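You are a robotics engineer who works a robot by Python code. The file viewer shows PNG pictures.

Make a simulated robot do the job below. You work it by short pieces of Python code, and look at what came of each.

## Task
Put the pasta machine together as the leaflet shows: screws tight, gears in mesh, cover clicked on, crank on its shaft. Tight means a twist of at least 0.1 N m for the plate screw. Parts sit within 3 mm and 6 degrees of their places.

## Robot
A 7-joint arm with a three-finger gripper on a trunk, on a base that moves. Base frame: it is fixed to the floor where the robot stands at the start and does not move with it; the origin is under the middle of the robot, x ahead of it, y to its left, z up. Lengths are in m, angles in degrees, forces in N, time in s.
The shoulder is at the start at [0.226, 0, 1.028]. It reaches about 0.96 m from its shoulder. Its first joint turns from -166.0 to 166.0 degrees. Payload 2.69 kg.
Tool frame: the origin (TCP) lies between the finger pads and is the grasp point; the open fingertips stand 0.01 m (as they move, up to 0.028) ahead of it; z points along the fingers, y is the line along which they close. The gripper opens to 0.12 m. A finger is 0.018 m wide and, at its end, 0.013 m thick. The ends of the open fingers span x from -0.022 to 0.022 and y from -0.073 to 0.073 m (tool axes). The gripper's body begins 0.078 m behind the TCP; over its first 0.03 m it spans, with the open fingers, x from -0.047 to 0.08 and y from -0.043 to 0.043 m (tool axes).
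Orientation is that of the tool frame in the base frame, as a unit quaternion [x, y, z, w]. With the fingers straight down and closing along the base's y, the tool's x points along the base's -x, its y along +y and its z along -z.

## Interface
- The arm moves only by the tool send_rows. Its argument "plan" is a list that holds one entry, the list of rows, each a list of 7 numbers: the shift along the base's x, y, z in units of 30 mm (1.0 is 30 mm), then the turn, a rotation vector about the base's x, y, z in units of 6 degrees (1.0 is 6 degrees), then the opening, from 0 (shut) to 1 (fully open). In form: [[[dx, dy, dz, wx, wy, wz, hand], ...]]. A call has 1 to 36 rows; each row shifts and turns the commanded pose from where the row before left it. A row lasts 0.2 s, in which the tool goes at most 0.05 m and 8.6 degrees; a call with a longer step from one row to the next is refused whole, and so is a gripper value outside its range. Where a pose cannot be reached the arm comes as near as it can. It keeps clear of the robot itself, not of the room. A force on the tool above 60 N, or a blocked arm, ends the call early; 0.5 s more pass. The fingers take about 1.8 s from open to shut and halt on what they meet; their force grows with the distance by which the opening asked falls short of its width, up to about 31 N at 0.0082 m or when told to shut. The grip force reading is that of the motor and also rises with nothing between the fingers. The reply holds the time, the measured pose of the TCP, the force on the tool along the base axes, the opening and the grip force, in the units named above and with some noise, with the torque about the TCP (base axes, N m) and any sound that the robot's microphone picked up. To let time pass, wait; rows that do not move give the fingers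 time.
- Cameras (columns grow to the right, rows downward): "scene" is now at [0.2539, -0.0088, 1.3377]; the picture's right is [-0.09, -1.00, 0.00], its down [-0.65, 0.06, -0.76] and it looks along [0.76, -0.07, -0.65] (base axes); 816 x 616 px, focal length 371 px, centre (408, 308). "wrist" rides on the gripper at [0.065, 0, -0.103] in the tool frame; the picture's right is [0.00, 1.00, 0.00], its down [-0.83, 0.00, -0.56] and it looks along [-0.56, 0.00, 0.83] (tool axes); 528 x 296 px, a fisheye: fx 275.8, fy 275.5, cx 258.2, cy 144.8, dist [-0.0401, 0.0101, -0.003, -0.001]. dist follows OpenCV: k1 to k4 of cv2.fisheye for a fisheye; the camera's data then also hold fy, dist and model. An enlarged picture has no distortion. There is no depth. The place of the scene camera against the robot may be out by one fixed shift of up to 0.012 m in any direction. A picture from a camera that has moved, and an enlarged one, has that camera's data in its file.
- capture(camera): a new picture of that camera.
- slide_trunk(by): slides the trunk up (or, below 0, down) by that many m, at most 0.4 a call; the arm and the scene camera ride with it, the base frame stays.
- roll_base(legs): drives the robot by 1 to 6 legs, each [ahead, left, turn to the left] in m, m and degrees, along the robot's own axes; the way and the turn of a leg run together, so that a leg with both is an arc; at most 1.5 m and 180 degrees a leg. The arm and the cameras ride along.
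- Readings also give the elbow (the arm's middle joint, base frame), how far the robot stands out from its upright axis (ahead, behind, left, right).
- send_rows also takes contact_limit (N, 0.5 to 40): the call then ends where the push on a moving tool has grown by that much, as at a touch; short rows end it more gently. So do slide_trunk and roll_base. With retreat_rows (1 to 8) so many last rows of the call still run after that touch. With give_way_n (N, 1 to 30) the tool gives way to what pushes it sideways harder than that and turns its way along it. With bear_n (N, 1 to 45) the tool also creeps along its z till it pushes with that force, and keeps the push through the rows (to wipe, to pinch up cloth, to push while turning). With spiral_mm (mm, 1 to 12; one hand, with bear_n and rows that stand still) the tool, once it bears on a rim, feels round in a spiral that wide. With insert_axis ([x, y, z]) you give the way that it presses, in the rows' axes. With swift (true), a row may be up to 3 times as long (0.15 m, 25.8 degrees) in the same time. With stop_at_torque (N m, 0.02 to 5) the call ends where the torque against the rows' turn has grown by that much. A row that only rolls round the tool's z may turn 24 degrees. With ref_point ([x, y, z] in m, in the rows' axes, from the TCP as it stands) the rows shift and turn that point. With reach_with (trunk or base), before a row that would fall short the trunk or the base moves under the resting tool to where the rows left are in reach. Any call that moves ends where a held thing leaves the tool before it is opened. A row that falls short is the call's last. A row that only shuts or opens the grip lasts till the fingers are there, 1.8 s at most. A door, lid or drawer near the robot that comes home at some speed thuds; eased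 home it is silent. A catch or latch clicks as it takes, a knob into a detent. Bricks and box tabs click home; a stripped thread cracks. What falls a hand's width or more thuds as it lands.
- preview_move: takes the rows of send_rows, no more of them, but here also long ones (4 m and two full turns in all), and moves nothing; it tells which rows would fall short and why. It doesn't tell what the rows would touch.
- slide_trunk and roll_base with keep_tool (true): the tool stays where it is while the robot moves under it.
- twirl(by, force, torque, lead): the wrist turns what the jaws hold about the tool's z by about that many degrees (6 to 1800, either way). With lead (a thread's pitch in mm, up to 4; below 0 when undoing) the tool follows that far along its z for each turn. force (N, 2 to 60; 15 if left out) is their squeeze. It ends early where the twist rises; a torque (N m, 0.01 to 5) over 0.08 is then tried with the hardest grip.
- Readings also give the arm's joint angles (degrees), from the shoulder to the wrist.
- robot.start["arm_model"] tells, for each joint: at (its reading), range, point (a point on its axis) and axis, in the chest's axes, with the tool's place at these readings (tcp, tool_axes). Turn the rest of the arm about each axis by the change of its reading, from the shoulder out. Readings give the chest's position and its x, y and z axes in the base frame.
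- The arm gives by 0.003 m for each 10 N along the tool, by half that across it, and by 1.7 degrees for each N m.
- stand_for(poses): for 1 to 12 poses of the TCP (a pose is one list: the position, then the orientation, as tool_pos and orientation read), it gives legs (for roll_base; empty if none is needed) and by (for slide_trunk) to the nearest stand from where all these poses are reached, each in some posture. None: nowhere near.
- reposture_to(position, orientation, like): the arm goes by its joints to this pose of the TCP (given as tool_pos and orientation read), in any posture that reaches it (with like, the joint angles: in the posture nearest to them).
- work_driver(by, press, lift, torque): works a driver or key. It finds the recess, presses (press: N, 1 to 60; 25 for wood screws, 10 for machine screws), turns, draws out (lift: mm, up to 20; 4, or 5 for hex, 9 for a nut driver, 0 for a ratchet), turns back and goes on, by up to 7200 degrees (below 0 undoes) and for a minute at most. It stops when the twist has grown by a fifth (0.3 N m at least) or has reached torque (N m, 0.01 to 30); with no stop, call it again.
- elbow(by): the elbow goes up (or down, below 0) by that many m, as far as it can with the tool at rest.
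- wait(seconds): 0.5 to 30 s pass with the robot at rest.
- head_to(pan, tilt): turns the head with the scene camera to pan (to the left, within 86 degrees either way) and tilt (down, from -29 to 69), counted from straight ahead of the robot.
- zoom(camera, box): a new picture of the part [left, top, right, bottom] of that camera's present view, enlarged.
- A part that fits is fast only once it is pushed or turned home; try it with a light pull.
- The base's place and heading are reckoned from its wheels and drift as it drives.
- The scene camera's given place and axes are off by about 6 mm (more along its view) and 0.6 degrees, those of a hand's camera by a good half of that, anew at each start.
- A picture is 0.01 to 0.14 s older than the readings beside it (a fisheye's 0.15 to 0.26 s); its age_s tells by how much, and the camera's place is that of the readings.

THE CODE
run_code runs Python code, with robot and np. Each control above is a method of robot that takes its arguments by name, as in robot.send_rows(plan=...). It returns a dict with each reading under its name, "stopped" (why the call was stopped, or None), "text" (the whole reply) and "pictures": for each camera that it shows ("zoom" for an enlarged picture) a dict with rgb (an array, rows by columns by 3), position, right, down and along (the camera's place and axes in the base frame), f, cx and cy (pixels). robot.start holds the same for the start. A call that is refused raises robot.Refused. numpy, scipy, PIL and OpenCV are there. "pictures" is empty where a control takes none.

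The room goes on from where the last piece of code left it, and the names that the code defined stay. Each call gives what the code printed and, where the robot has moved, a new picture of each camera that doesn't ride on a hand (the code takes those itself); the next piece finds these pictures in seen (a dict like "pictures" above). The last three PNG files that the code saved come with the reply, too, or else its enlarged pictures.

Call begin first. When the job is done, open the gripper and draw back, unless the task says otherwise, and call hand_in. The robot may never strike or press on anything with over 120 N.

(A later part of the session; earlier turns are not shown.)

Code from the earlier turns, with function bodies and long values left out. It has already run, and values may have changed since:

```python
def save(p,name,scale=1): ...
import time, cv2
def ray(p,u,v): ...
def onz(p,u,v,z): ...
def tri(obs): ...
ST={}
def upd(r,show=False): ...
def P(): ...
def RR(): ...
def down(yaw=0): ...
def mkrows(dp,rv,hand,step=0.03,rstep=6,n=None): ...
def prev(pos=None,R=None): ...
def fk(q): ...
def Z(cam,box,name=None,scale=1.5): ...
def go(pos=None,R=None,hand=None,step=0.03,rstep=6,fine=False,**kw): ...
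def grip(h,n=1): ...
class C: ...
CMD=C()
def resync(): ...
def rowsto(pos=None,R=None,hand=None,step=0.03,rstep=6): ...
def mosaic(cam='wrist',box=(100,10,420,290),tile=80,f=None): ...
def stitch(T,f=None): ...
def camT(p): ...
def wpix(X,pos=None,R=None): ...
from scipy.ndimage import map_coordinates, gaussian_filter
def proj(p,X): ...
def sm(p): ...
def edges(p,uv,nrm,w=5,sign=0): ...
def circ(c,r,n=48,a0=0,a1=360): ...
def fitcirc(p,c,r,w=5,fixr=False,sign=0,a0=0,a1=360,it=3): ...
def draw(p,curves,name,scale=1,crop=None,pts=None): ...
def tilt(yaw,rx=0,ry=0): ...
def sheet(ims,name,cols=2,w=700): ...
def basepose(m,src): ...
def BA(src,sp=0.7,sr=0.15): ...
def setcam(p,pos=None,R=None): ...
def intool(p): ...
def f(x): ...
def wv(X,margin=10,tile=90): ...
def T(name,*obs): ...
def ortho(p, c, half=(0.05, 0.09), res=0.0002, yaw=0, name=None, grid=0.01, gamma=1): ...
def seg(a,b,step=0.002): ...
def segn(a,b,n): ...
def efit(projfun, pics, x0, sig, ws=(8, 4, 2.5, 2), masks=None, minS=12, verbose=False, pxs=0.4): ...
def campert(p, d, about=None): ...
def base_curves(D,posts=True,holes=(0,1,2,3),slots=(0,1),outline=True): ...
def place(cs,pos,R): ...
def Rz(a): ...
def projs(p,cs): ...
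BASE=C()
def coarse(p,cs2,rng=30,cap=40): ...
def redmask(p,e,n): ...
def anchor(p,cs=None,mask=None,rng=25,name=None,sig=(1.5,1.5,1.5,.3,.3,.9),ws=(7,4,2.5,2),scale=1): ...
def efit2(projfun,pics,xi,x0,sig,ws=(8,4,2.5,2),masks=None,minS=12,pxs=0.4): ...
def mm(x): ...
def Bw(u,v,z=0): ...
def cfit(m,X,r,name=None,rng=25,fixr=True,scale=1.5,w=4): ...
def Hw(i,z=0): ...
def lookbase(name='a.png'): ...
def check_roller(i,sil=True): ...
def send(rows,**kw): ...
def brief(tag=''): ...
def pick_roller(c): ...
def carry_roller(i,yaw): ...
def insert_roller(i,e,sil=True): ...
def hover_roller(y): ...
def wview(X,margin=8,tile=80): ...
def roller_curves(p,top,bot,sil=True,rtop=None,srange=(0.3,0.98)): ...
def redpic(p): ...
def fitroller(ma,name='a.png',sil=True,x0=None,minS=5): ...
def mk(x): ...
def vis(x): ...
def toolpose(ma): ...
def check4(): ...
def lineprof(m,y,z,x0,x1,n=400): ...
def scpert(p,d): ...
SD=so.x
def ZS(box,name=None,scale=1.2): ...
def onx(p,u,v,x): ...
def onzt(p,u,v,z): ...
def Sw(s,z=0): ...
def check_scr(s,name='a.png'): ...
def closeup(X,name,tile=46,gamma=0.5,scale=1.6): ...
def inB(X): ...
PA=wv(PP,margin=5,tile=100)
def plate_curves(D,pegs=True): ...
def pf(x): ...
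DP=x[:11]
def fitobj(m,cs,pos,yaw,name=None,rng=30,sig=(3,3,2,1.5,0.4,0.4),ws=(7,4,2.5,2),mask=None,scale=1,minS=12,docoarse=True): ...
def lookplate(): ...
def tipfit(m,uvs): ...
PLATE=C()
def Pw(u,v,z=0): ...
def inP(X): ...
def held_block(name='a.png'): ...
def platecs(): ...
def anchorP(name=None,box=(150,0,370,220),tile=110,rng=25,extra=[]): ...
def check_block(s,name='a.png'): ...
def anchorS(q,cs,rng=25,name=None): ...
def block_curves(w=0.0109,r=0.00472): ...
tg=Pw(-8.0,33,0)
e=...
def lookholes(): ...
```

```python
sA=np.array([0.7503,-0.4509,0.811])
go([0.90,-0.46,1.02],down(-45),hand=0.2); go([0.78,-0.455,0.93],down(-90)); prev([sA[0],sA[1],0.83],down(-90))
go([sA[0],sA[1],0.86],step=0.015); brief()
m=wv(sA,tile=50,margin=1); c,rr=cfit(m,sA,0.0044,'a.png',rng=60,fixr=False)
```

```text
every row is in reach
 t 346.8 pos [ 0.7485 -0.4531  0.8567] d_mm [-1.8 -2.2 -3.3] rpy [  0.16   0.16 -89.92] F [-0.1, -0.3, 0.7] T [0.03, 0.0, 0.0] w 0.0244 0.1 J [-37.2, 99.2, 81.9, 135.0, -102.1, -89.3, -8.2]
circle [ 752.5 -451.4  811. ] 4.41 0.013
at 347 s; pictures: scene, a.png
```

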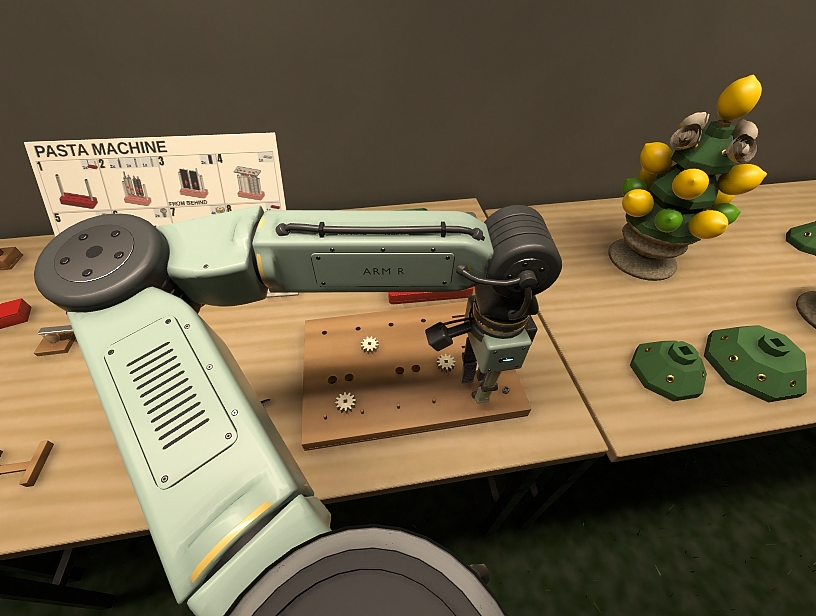

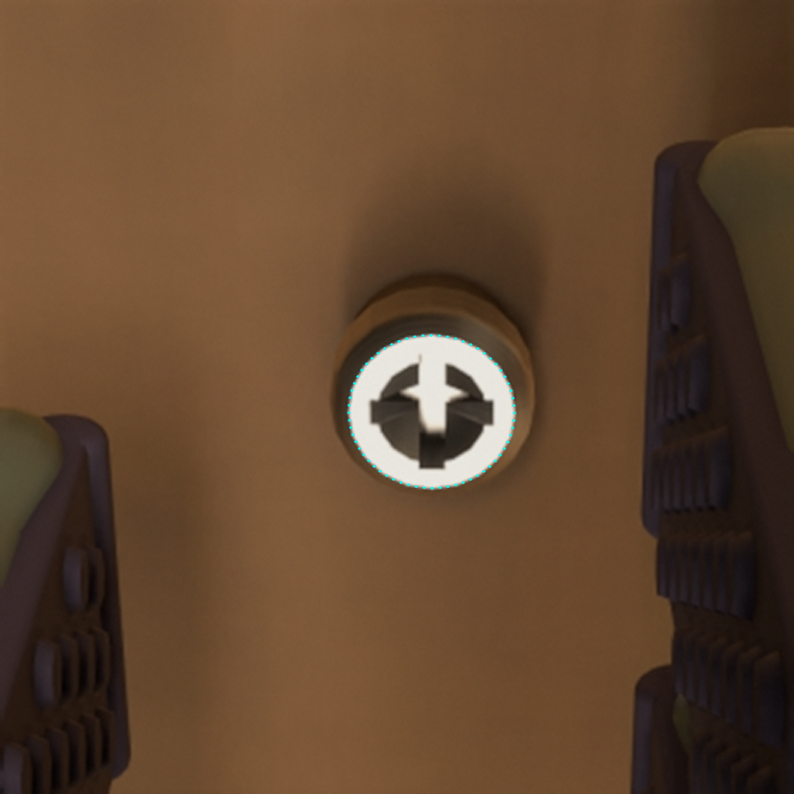

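```python
go([c[0]-0.0005,c[1],0.842],step=0.008,hand=0.17)
go([CMD.p[0],CMD.p[1],0.824],step=0.0012,contact_limit=2.5); brief('touch')
def see_screw(name='a.png',zt=0.0218):
    X=CMD.p+CMD.R.apply([0,0.0007,zt]); m=wv(X,tile=56,margin=1); c,rr=cfit(m,X,0.0044,name,rng=50,fixr=False); t=CMD.R.inv().apply(c-CMD.p); print('in tool',mm(t)); return c,t
c,t=see_screw()
Zs=ZS([455,370,505,415],'b.png')
```

```text
STOPPED: stopped in row 9: the force on the tool changed by as much as was aske
touch t 350.1 pos [ 0.7521 -0.4522  0.8325] d_mm [ 0.1 -0.8  0. ] rpy [  0.08   0.24 -89.92] F [-0.6, 0.0, -0.2] T [0.01, 0.01, 0.01] w 0.0203 0.0 J [-36.9, 97.9, 85.9, 135.0, -98.4, -87.5, -8.2]
circle [ 751.2 -450.1  810.7] 4.38 0.014
in tool [ 1.2 -0.9 21.8]
at 350 s; pictures: scene, a.png, b.png
```

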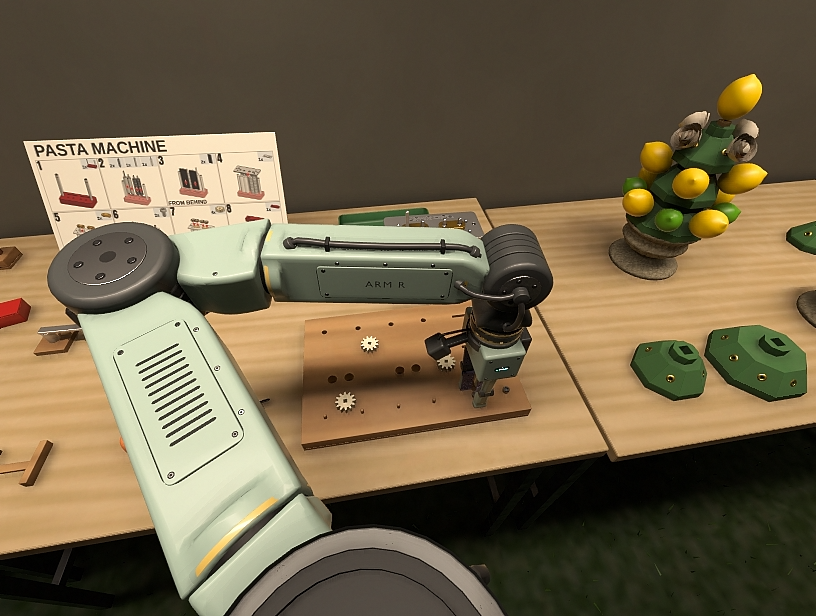

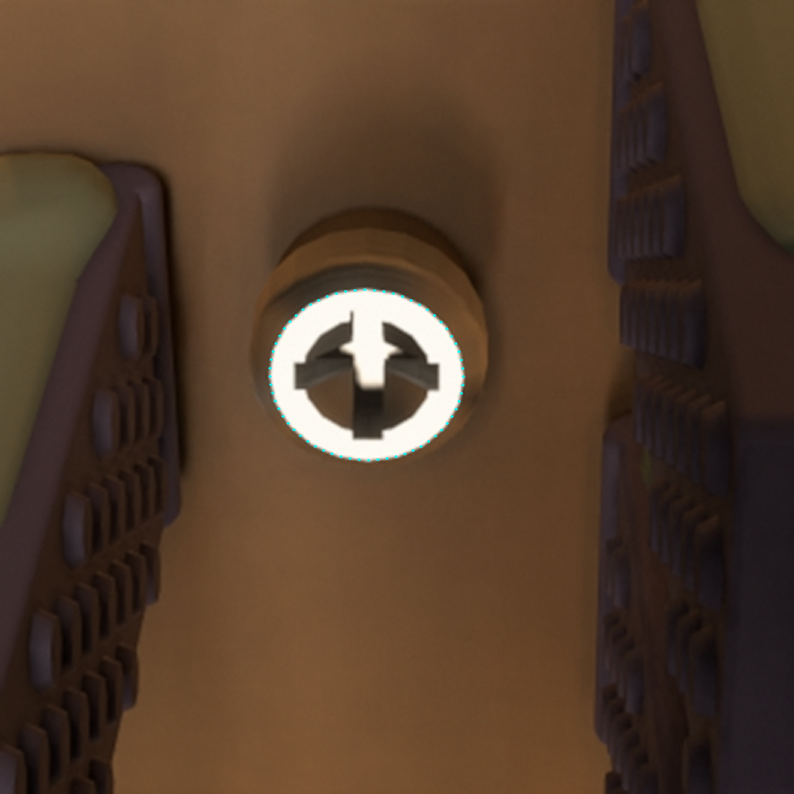

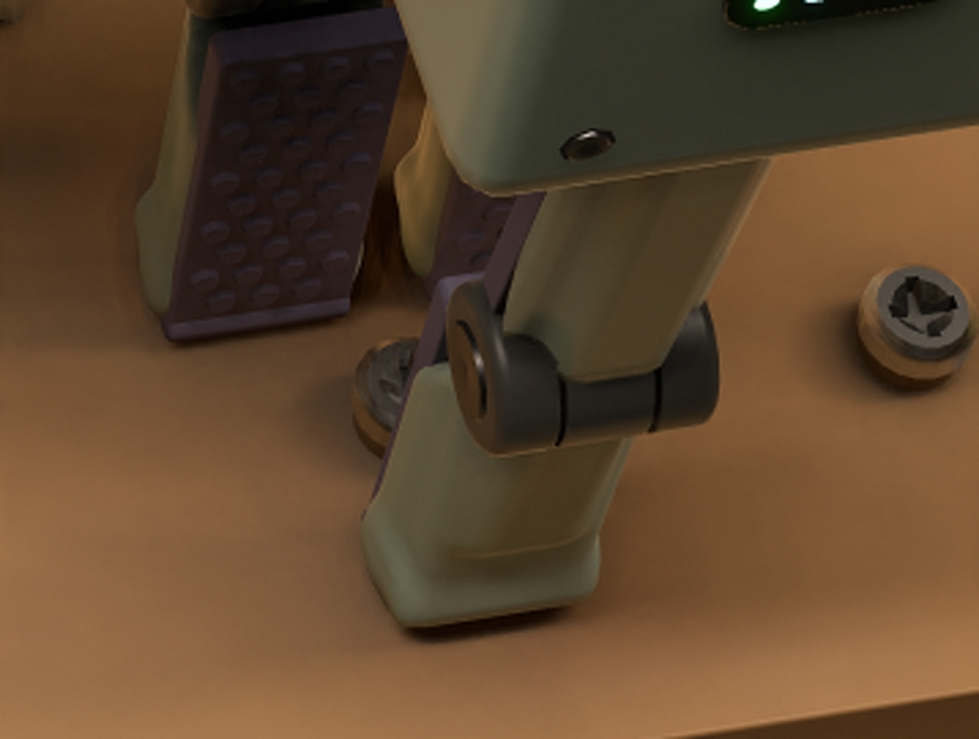

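```python
go(CMD.p+[-0.0016,0.0014,0.0]); brief(); c,t=see_screw()
if abs(t[0]+0.0002)>0.0007 or abs(t[1]-0.0008)>0.0007:
    d=CMD.R.apply([t[0]+0.0002,t[1]-0.0008,0]); go(CMD.p+d); c,t=see_screw()
grip(0.105); brief(); grip(0.035); upd(robot.wait(seconds=0.6)); brief('gripped'); c,t=see_screw('a.png')
```

```text
t 350.6 pos [ 0.7507 -0.4524  0.8318] d_mm [ 0.3 -2.4 -0.7] rpy [  0.16   0.16 -89.92] F [0.6, 0.6, -0.2] T [-0.03, 0.0, 0.0] w 0.0203 0.0 J [-37.2, 97.9, 85.8, 135.6, -98.4, -87.5, -8.4]
circle [ 751.4 -450.1  810.7] 4.38 0.012
in tool [-0.2  1.  21.8]
  NOTE: ['mean force: [0.1, 0.34, 0.09]']
 t 351.2 pos [ 0.7507 -0.4524  0.8318] d_mm [ 0.3 -2.4 -0.7] rpy [  0.24   0.08 -89.92] F [-0.9, -0.4, 0.8] T [-0.02, -0.01, -0.03] w 0.0124 0.0 J [-37.2, 97.9, 85.8, 135.6, -98.4, -87.5, -8.4]
  NOTE: ['mean force: [0.0, 0.2, 0.13]']
gripped t 352.6 pos [ 0.7508 -0.4524  0.8318] d_mm [ 0.4 -2.4 -0.7] rpy [  0.24   0.08 -89.92] F [-0.1, -0.5, -0.7] T [0.01, -0.05, 0.01] w 0.0088 20.8 J [-37.2, 97.9, 85.8, 135.6, -98.4, -87.5, -8.4]
circle [ 751.4 -450.7  810.7] 4.39 0.009
in tool [-0.8  1.  21.8]
at 353 s; pictures: scene, a.png
```

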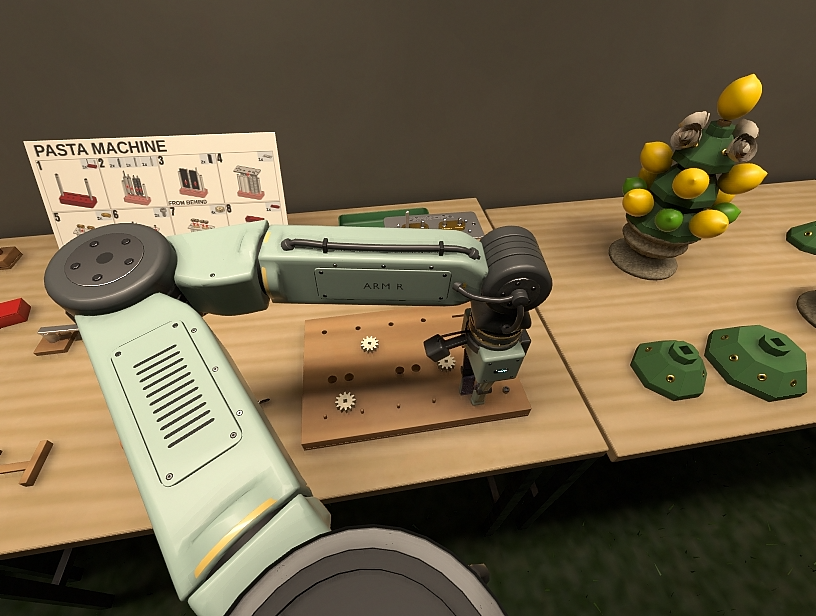

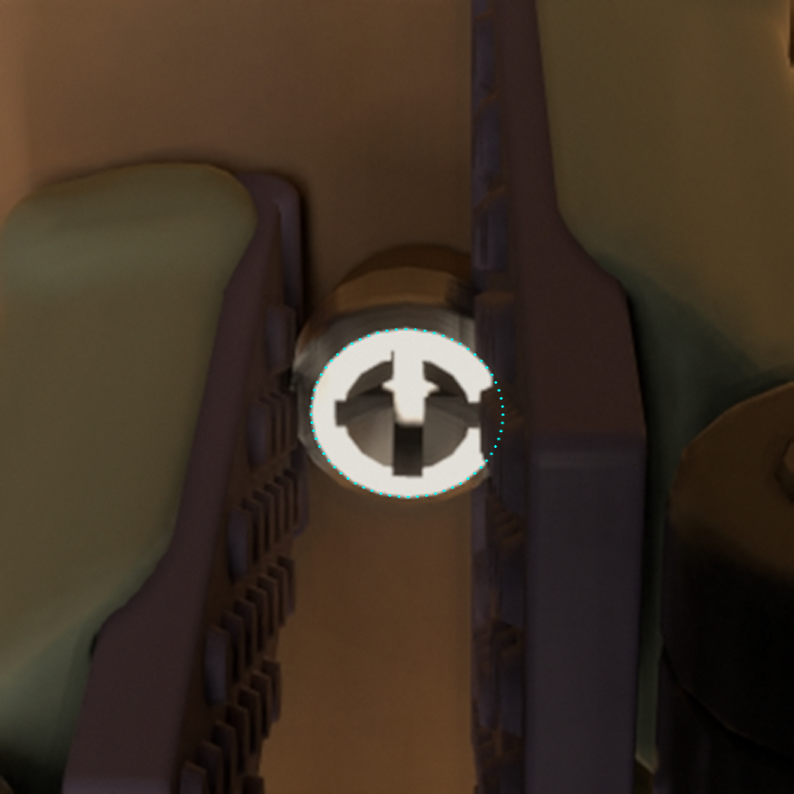

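```python
go(CMD.p+[0,0,0.016],step=0.002); go(CMD.p+[0,0,0.04],step=0.01); brief(); c,t=see_screw('c.png',0.0204)
go([0.90,-0.50,1.0],down(-20),step=0.02); go([0.96,-0.51,1.0],down(87.6),step=0.02); brief()
c,t=see_screw('a.png',0.0204)
uv=proj(scpert(seen['scene'],SD),CMD.p+[0,0,-0.028])[0]; print(uv)
Zs=ZS([uv[0]-25,uv[1]-22,uv[0]+25,uv[1]+22],'b.png')
```

```text
t 355.7 pos [ 0.7504 -0.4515  0.8881] d_mm [-0.  -1.5 -0.4] rpy [  0.16   0.16 -89.92] F [0.3, 0.3, 0.4] T [0.02, -0.02, 0.0] w 0.0088 21.3 J [-37.5, 100.6, 77.2, 133.6, -106.3, -91.9, -7.4]
circle [ 751.4 -449.9  868.1] 4.34 0.013
in tool [ 0.   1.  20.4]
 t 362.5 pos [ 0.9608 -0.5129  0.9988] d_mm [ 0.8 -2.9 -1.2] rpy [ 0.08 -0.08 87.73] F [-0.6, 0.9, 0.7] T [0.03, 0.0, 0.0] w 0.0088 21.3 J [-19.2, 113.1, 84.6, 82.5, -112.4, -98.0, -153.4]
circle [ 958.9 -510.   979.6] 4.34 0.04
in tool [ 0.1  1.1 20.4]
[488.0232 224.2103]
at 363 s; pictures: scene, c.png, a.png, b.png
```

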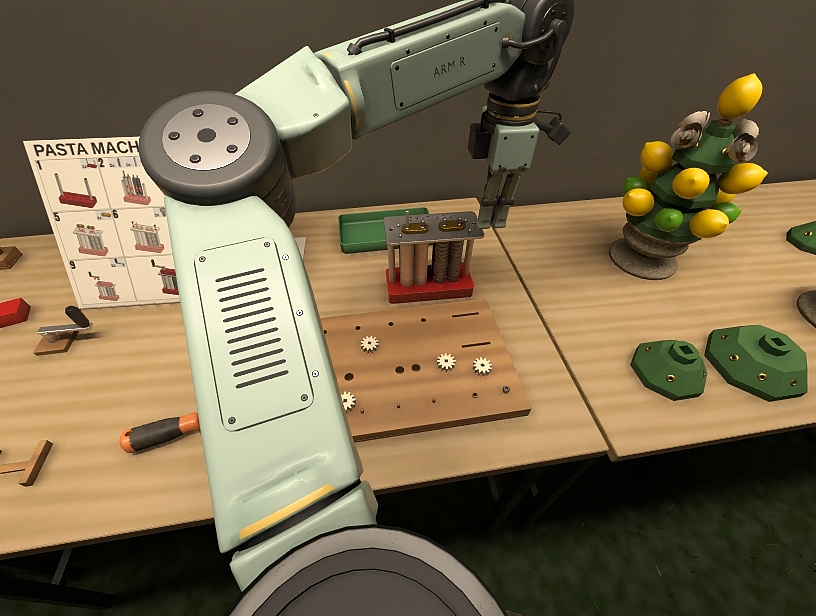

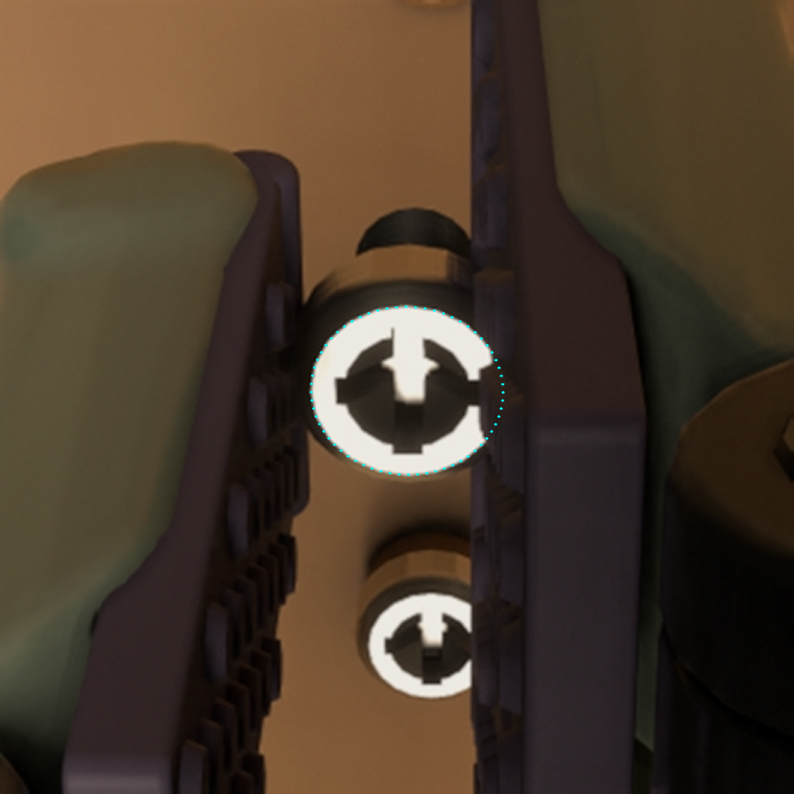

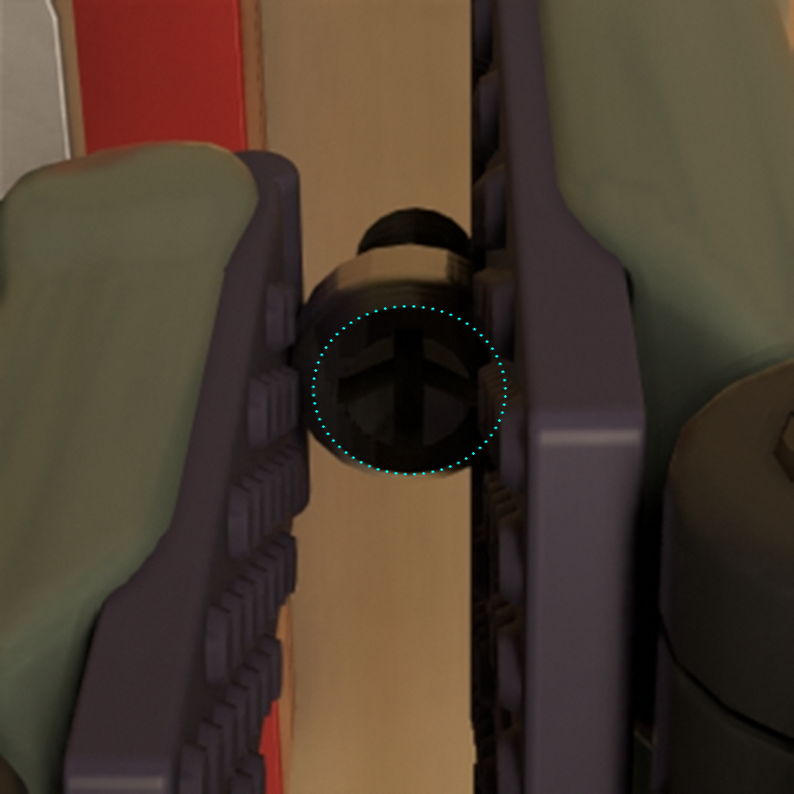

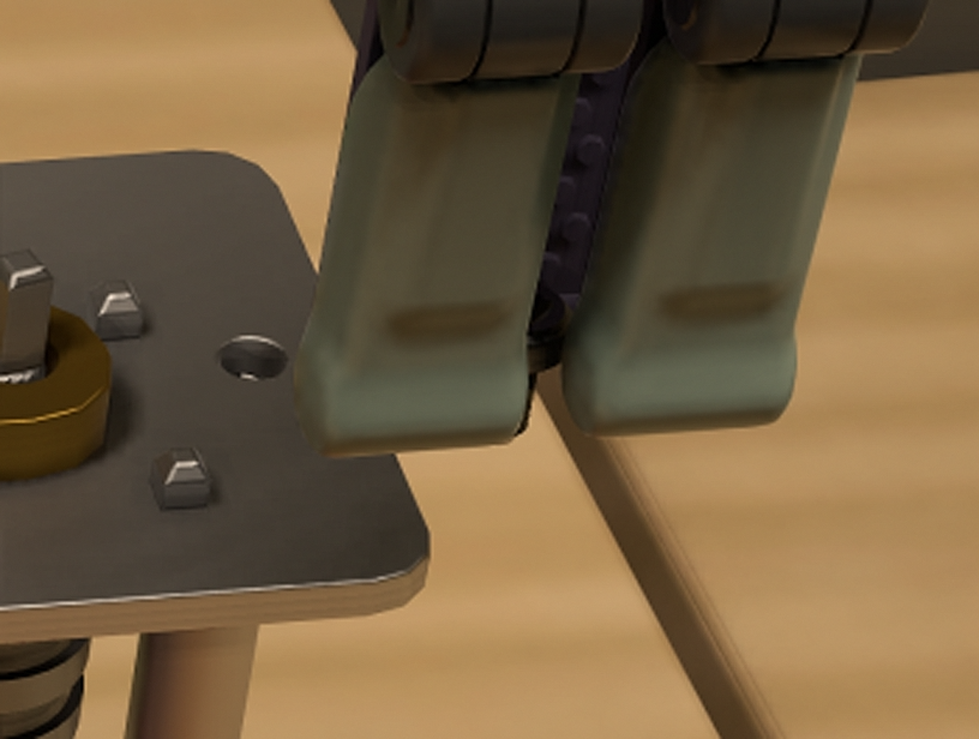

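```python
go(CMD.p,down(-15)); brief()
uv=proj(scpert(seen['scene'],SD),CMD.p+[0,0,-0.028])[0]
Zs=ZS([uv[0]-16,uv[1]-14,uv[0]+20,uv[1]+14],'b.png')
X=CMD.p+CMD.R.apply([0,0.0007,0.0204]); m=wv(X,tile=56,margin=1); tt=intool(m)
o,d=ray(tt,415/1.5,208/1.5); print([mm(o+d*(x-o[0])/d[0]) for x in (0.0025,0.003)])
o,d=ray(tt,410/1.5,244/1.5); print(mm(o+d*(0.0053-o[0])/d[0]))
print(Zs['f']/np.linalg.norm(CMD.p+[0,0,-0.03]-Zs['position'])*1.2/1000,'px/mm', np.degrees(np.arcsin((Zs['position'][2]-CMD.p[2]+0.03)/np.linalg.norm(CMD.p+[0,0,-0.03]-Zs['position']))))
```

```text
t 366.6 pos [ 0.9604 -0.5146  0.9995] d_mm [ 0.4 -4.6 -0.5] rpy [ -0.24   0.08 -14.93] F [-0.2, -0.4, 0.8] T [0.0, -0.03, -0.01] w 0.0088 21.2 J [-17.8, 106.0, 76.6, 82.2, -104.8, -104.9, -53.1]
[array([ 2.5,  1.1, 34.2]), array([ 3. ,  1.2, 33.2])]
[ 5.3  1.1 24.7]
11.355556293957834 px/mm 34.452643653333624
at 367 s; pictures: scene, b.png
```

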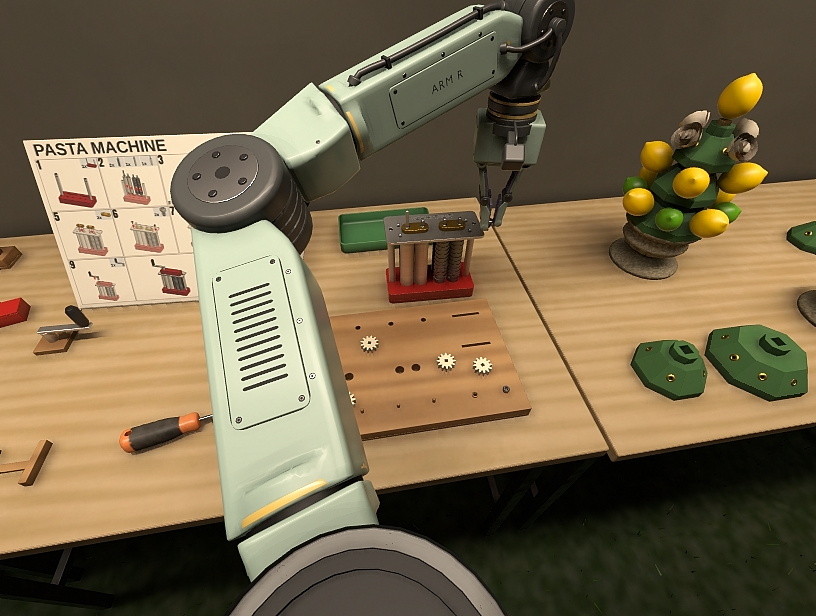

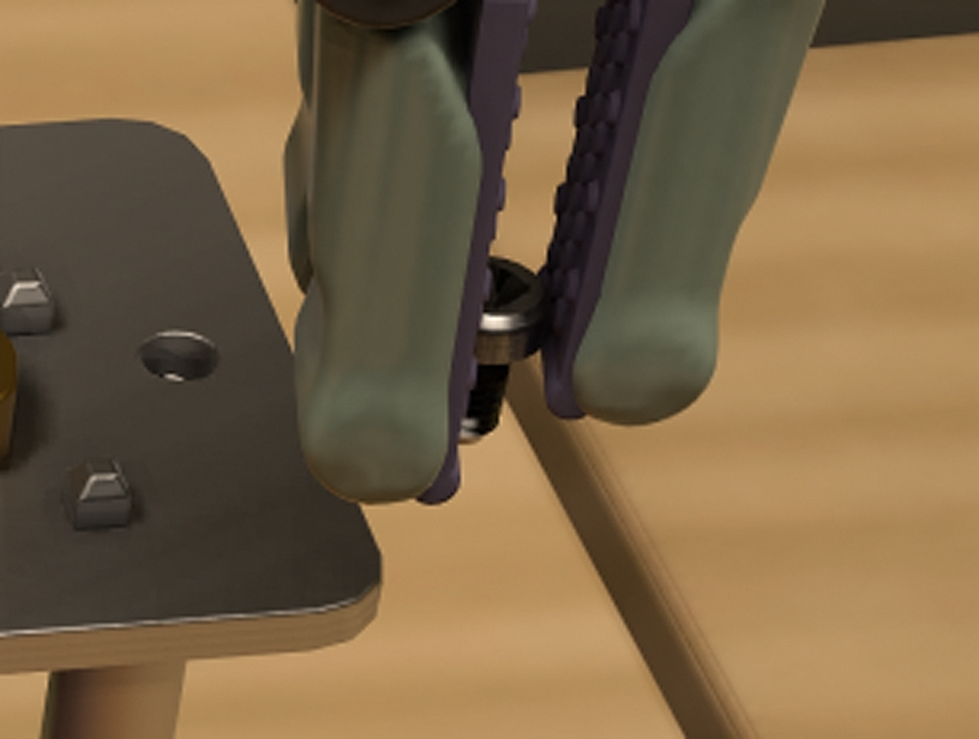

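```python
# plate text contours from view PA
x0=np.r_[DP,762.81,222.5,800.67,0.08]
res_=0.0001; o_=ortho(PA,x0[11:14]/1000,(0.04,0.06),res_,0.08,None,grid=0)
g=o_.astype(float).mean(2); bg=cv2.GaussianBlur(cv2.morphologyEx(g,cv2.MORPH_CLOSE,np.ones((41,41))),(0,0),5); mk_=((g/bg)<0.66).astype('uint8'); mk_[190:]=0; mk_[:50]=0
cn,_=cv2.findContours(mk_,cv2.RETR_LIST,cv2.CHAIN_APPROX_NONE); TXT=[]
for c_ in cn:
    if len(c_)<100: continue
    q=c_[:,0,:].astype(float); q=np.stack([gaussian_filter(q[:,k],3,mode='wrap') for k in (0,1)],1)[::12]
    TXT.append(np.c_[0.04-(q[:,1]+.5)*res_,0.06-(q[:,0]+.5)*res_,np.zeros(len(q))])
print(len(TXT),sum(map(len,TXT)))
SCREWS_IN=set()
def platecs():
    cs=plate_curves(DP)[4:]
    cs=[c for i,c in enumerate(cs) if not((i==0 and 1 in SCREWS_IN) or (i==3 and -1 in SCREWS_IN))]
    return place(cs+TXT,PLATE.p,Rz(PLATE.yaw))
PLATE.p=Bw(-0.75,-0.9,124.6); PLATE.yaw=BASE.yaw+0.19
STIP=np.array([0.0,0.00105,0.0347])
def check_screw(s,name='a.png',box=(150,0,370,130)):
    ma=anchorP(box=box,tile=110 if box[3]<=110 else 110); tp,tR=toolpose(ma); X=tp+tR.apply(STIP); e=X-Pw(0,75*s,0)
    print('tip-hole',mm(e)); draw(ma,platecs()+[circ(X,0.0025,16)],name); return e
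tg=Pw(0,-75,0)
go([1.0,-0.51,1.01],down(-122.4)); off=CMD.R.apply(STIP); go([tg[0]-off[0],tg[1]-off[1]+0.002,0.995],step=0.012); go([CMD.p[0],CMD.p[1],0.974],step=0.006,contact_limit=3); brief()
e=check_screw(-1,box=(150,0,370,110))
```

```text
11 347
 t 373.0 pos [ 1.0192 -0.5086  0.973 ] d_mm [-0.6 -1.8 -1. ] rpy [   0.1    -0.06 -122.61] F [0.4, 0.0, -0.1] T [-0.02, 0.02, -0.01] w 0.0083 21.4 J [-13.8, 103.5, 79.8, 70.4, -99.6, -103.8, 63.9]
anchor d [ 1.19 -0.14 -1.14  0.11  0.54 -0.25] shift [-7.  5.] inl 147 / 155 med 0.38
tip-hole [0.9 1.9 8.7]
at 373 s; pictures: scene, a.png
```

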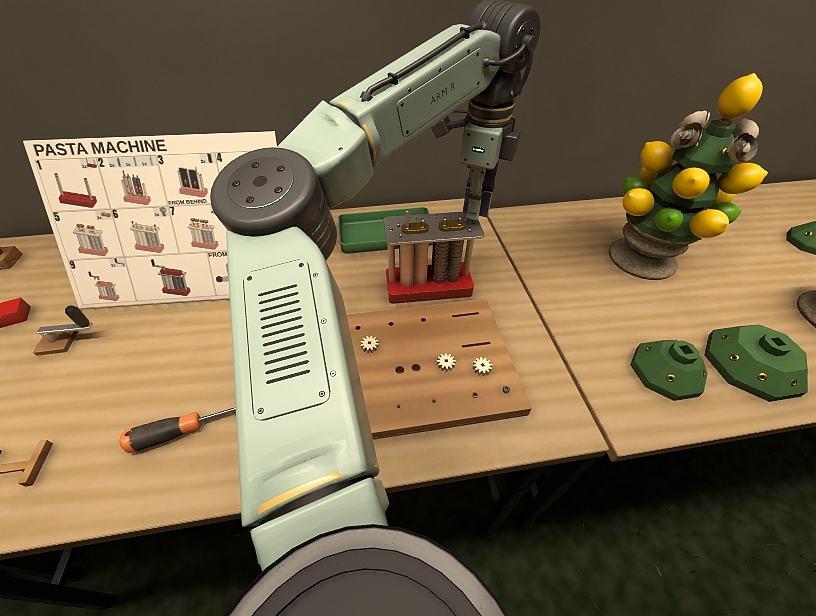

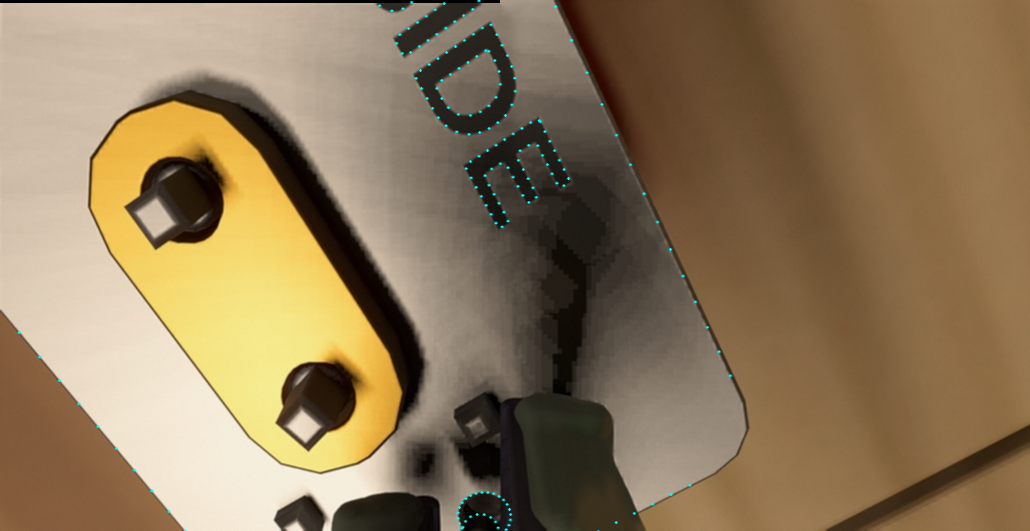

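```python
def check_screw(s,name='a.png'):
    ma=anchorP(box=(140,10,380,150),tile=140); tp,tR=toolpose(ma); X=tp+tR.apply(STIP); e=X-Pw(0,75*s,0)
    print('tip-hole',mm(e)); draw(ma,platecs()+[circ(X,0.0025,16)],name); return e
want=np.array([0.0003,0.0004,0.0025])
go(CMD.p+want-e,step=0.003,contact_limit=2.5); e=check_screw(-1)
if np.linalg.norm((e-want)[:2])>0.0005:
    d=want-e; d[2]=-0.0005; go(CMD.p+d,contact_limit=2.5); e=check_screw(-1)
m=closeup(Pw(0,-75,0),'b.png',tile=50,gamma=0.6)
Zs=ZS([450,200,500,245],'c.png')
```

```text
anchor d [ 1.33 -1.04  0.06  0.16  0.36 -0.28] shift [-11.  -2.] inl 118 / 125 med 0.31
tip-hole [ 0.5 -0.5  3.7]
anchor d [ 0.59 -1.62 -0.08  0.18  0.37 -0.28] shift [-9. -9.] inl 116 / 119 med 0.29
tip-hole [-0.4 -0.2  3.1]
at 375 s; pictures: scene, a.png, b.png, c.png
```

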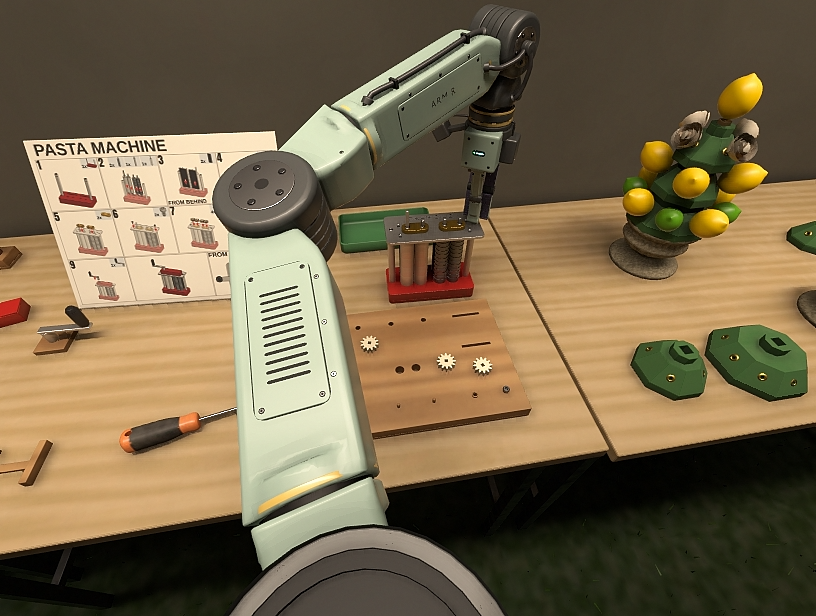

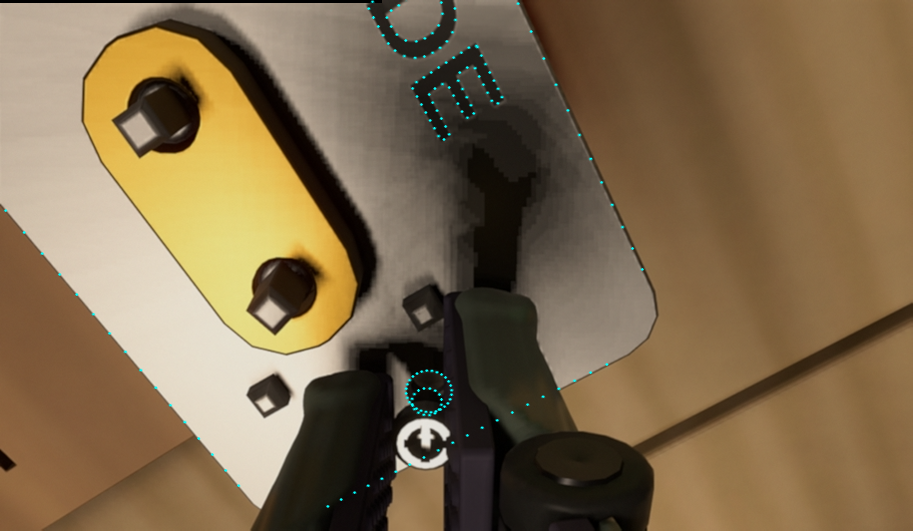

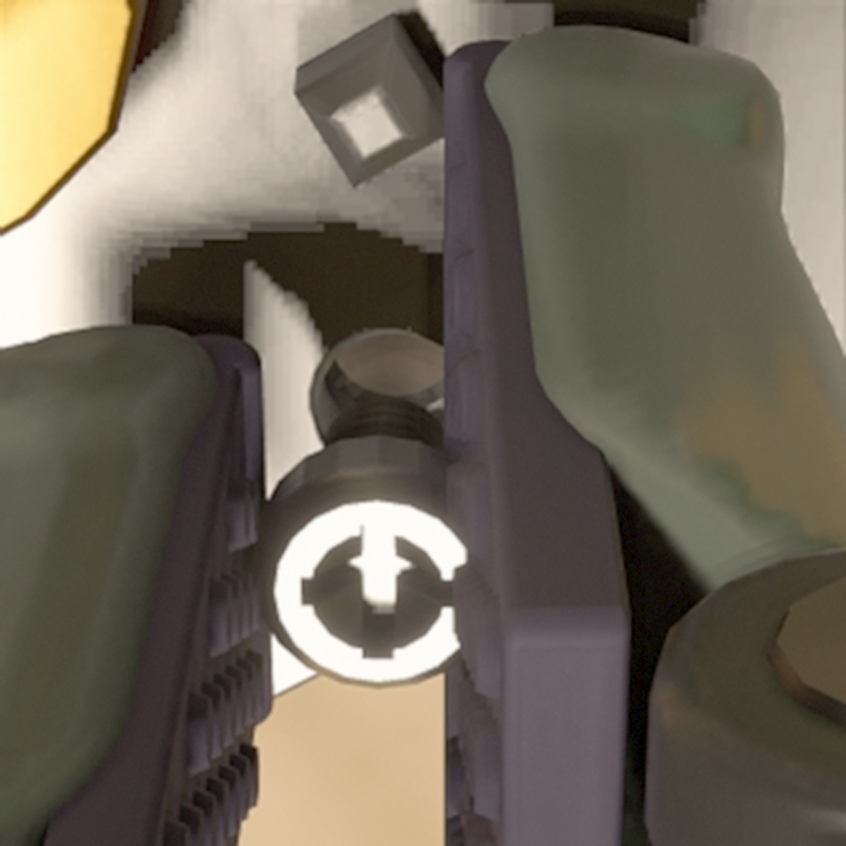

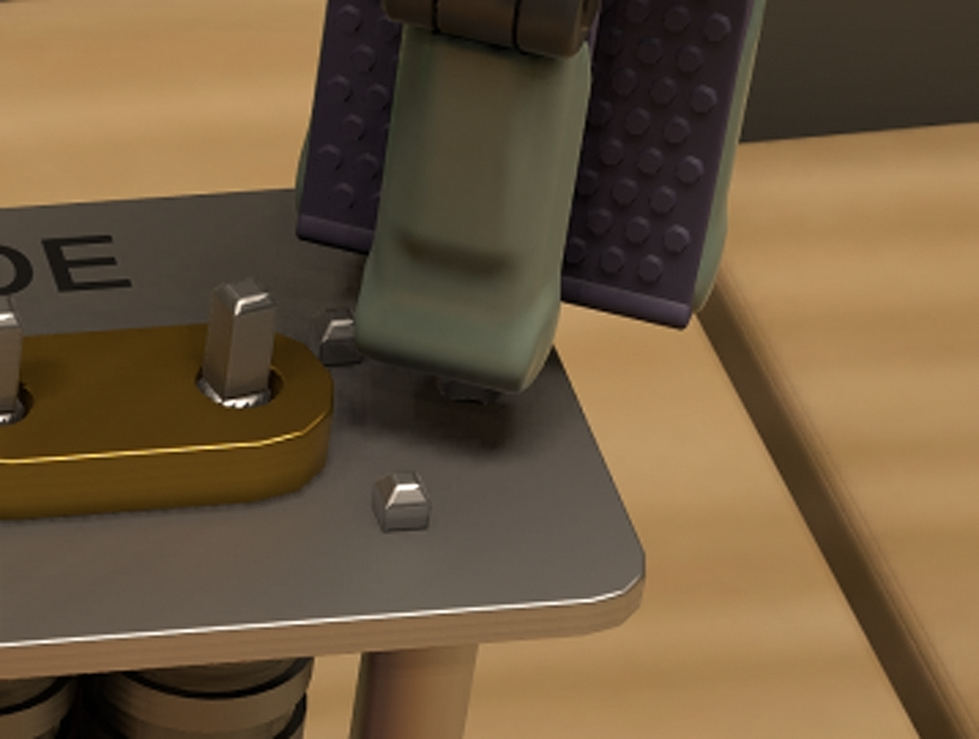

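```python
go(CMD.p+[0.0007,0.0006,-0.001],Rz(-2)*CMD.R,contact_limit=2.5); e=check_screw(-1)
go(CMD.p+[0,0,-0.0095],step=0.0008,contact_limit=2.5); brief(); e=check_screw(-1)
m=closeup(Pw(0,-75,0),'b.png',tile=50,gamma=0.6)
Zs=ZS([450,200,500,245],'c.png')
```

```text
anchor d [ 1.06 -0.94 -0.55  0.2   0.36 -0.06] shift [-8. -1.] inl 129 / 137 med 0.27
tip-hole [0.7 1.1 1.6]
STOPPED: stopped in row 11: the force on the tool changed by as much as was ask
 t 377.9 pos [ 1.02   -0.5096  0.9595] d_mm [ 0.3 -2.7  0. ] rpy [   0.21    0.15 -124.46] F [0.5, 0.1, -0.5] T [0.01, -0.01, 0.01] w 0.0083 20.6 J [-14.1, 102.1, 80.0, 71.6, -98.4, -103.0, 65.1]
anchor d [ 1.06 -1.08 -1.    0.18  0.28  0.09] shift [-9. -1.] inl 120 / 130 med 0.27
tip-hole [ 0.8  0.9 -5.7]
at 378 s; pictures: scene, a.png, b.png, c.png
```

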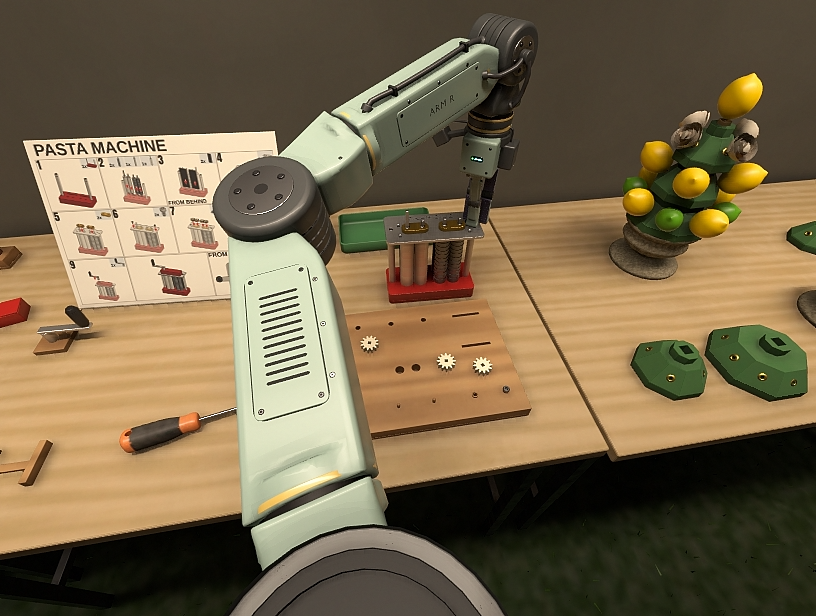

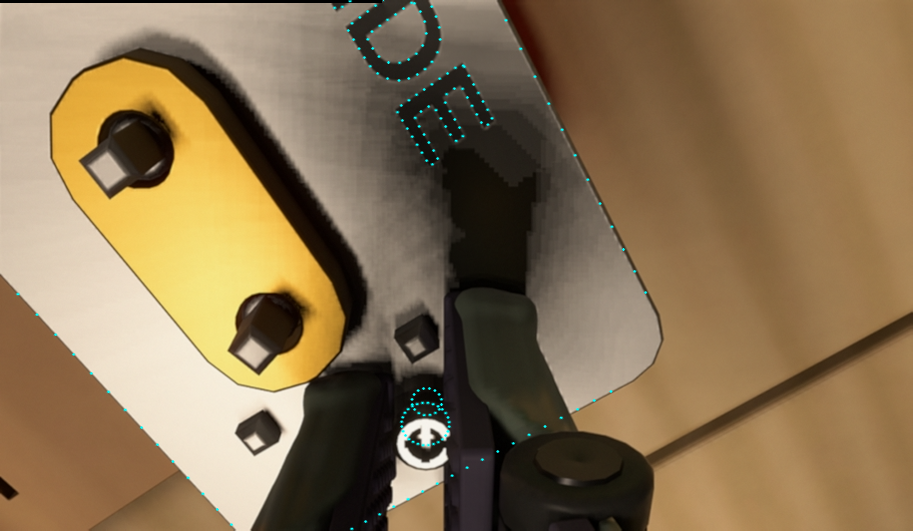

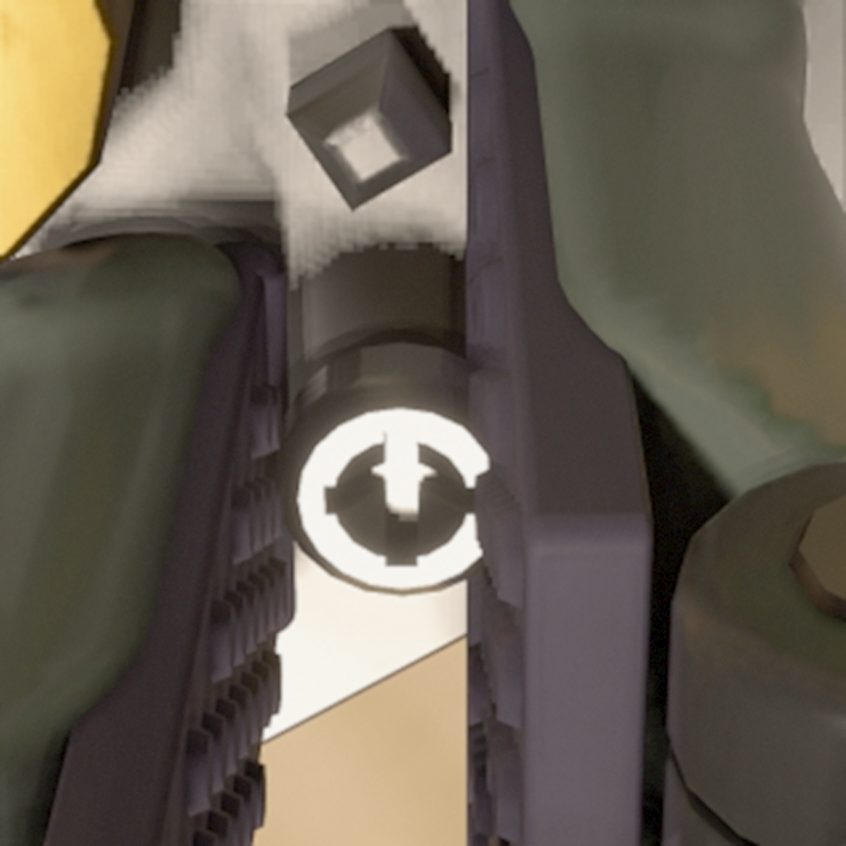

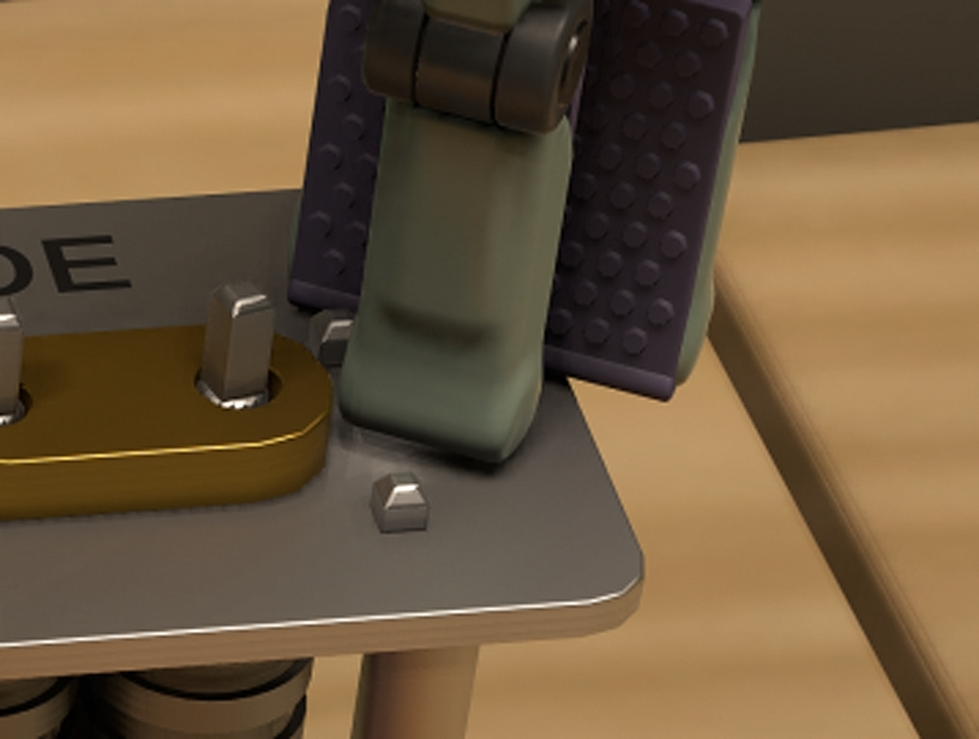

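```python
grip(0.105); upd(robot.wait(seconds=0.5)); brief(); m=closeup(Pw(0,-75,0),'a.png',tile=50,gamma=0.6)
go(CMD.p+[0,0,0.012],step=0.002); go(CMD.p+[0,0,0.04],step=0.01)
Zs=ZS([450,200,500,245],'b.png')
sB=np.array([0.7505,-0.4995,0.811])
go([0.90,-0.50,1.0],down(-90),hand=0.17); go([0.78,-0.50,0.93]); go([sB[0],sB[1],0.86],step=0.015); brief()
m=wv(sB,tile=50,margin=1); c,rr=cfit(m,sB,0.0044,'c.png',rng=60,fixr=False)
```

```text
NOTE: ['mean force: [0.21, 0.26, -0.01]']
 t 379.0 pos [ 1.0202 -0.51    0.959 ] d_mm [ 0.5 -3.1 -0.5] rpy [   0.21    0.15 -124.46] F [0.2, 0.7, 0.6] T [-0.01, 0.01, 0.01] w 0.0128 0.0 J [-14.0, 102.1, 80.0, 71.5, -98.4, -103.0, 65.1]
 t 386.4 pos [ 0.7509 -0.5024  0.8592] d_mm [ 0.4 -2.9 -0.8] rpy [ -0.24  -0.08 -90.  ] F [-0.7, 0.7, -0.4] T [-0.01, 0.0, 0.01] w 0.0207 0.0 J [-28.1, 99.3, 83.0, 129.4, -101.8, -89.3, -11.6]
circle [ 750.1 -498.5  811. ] 4.37 0.009
at 386 s; pictures: scene, a.png, b.png, c.png
```

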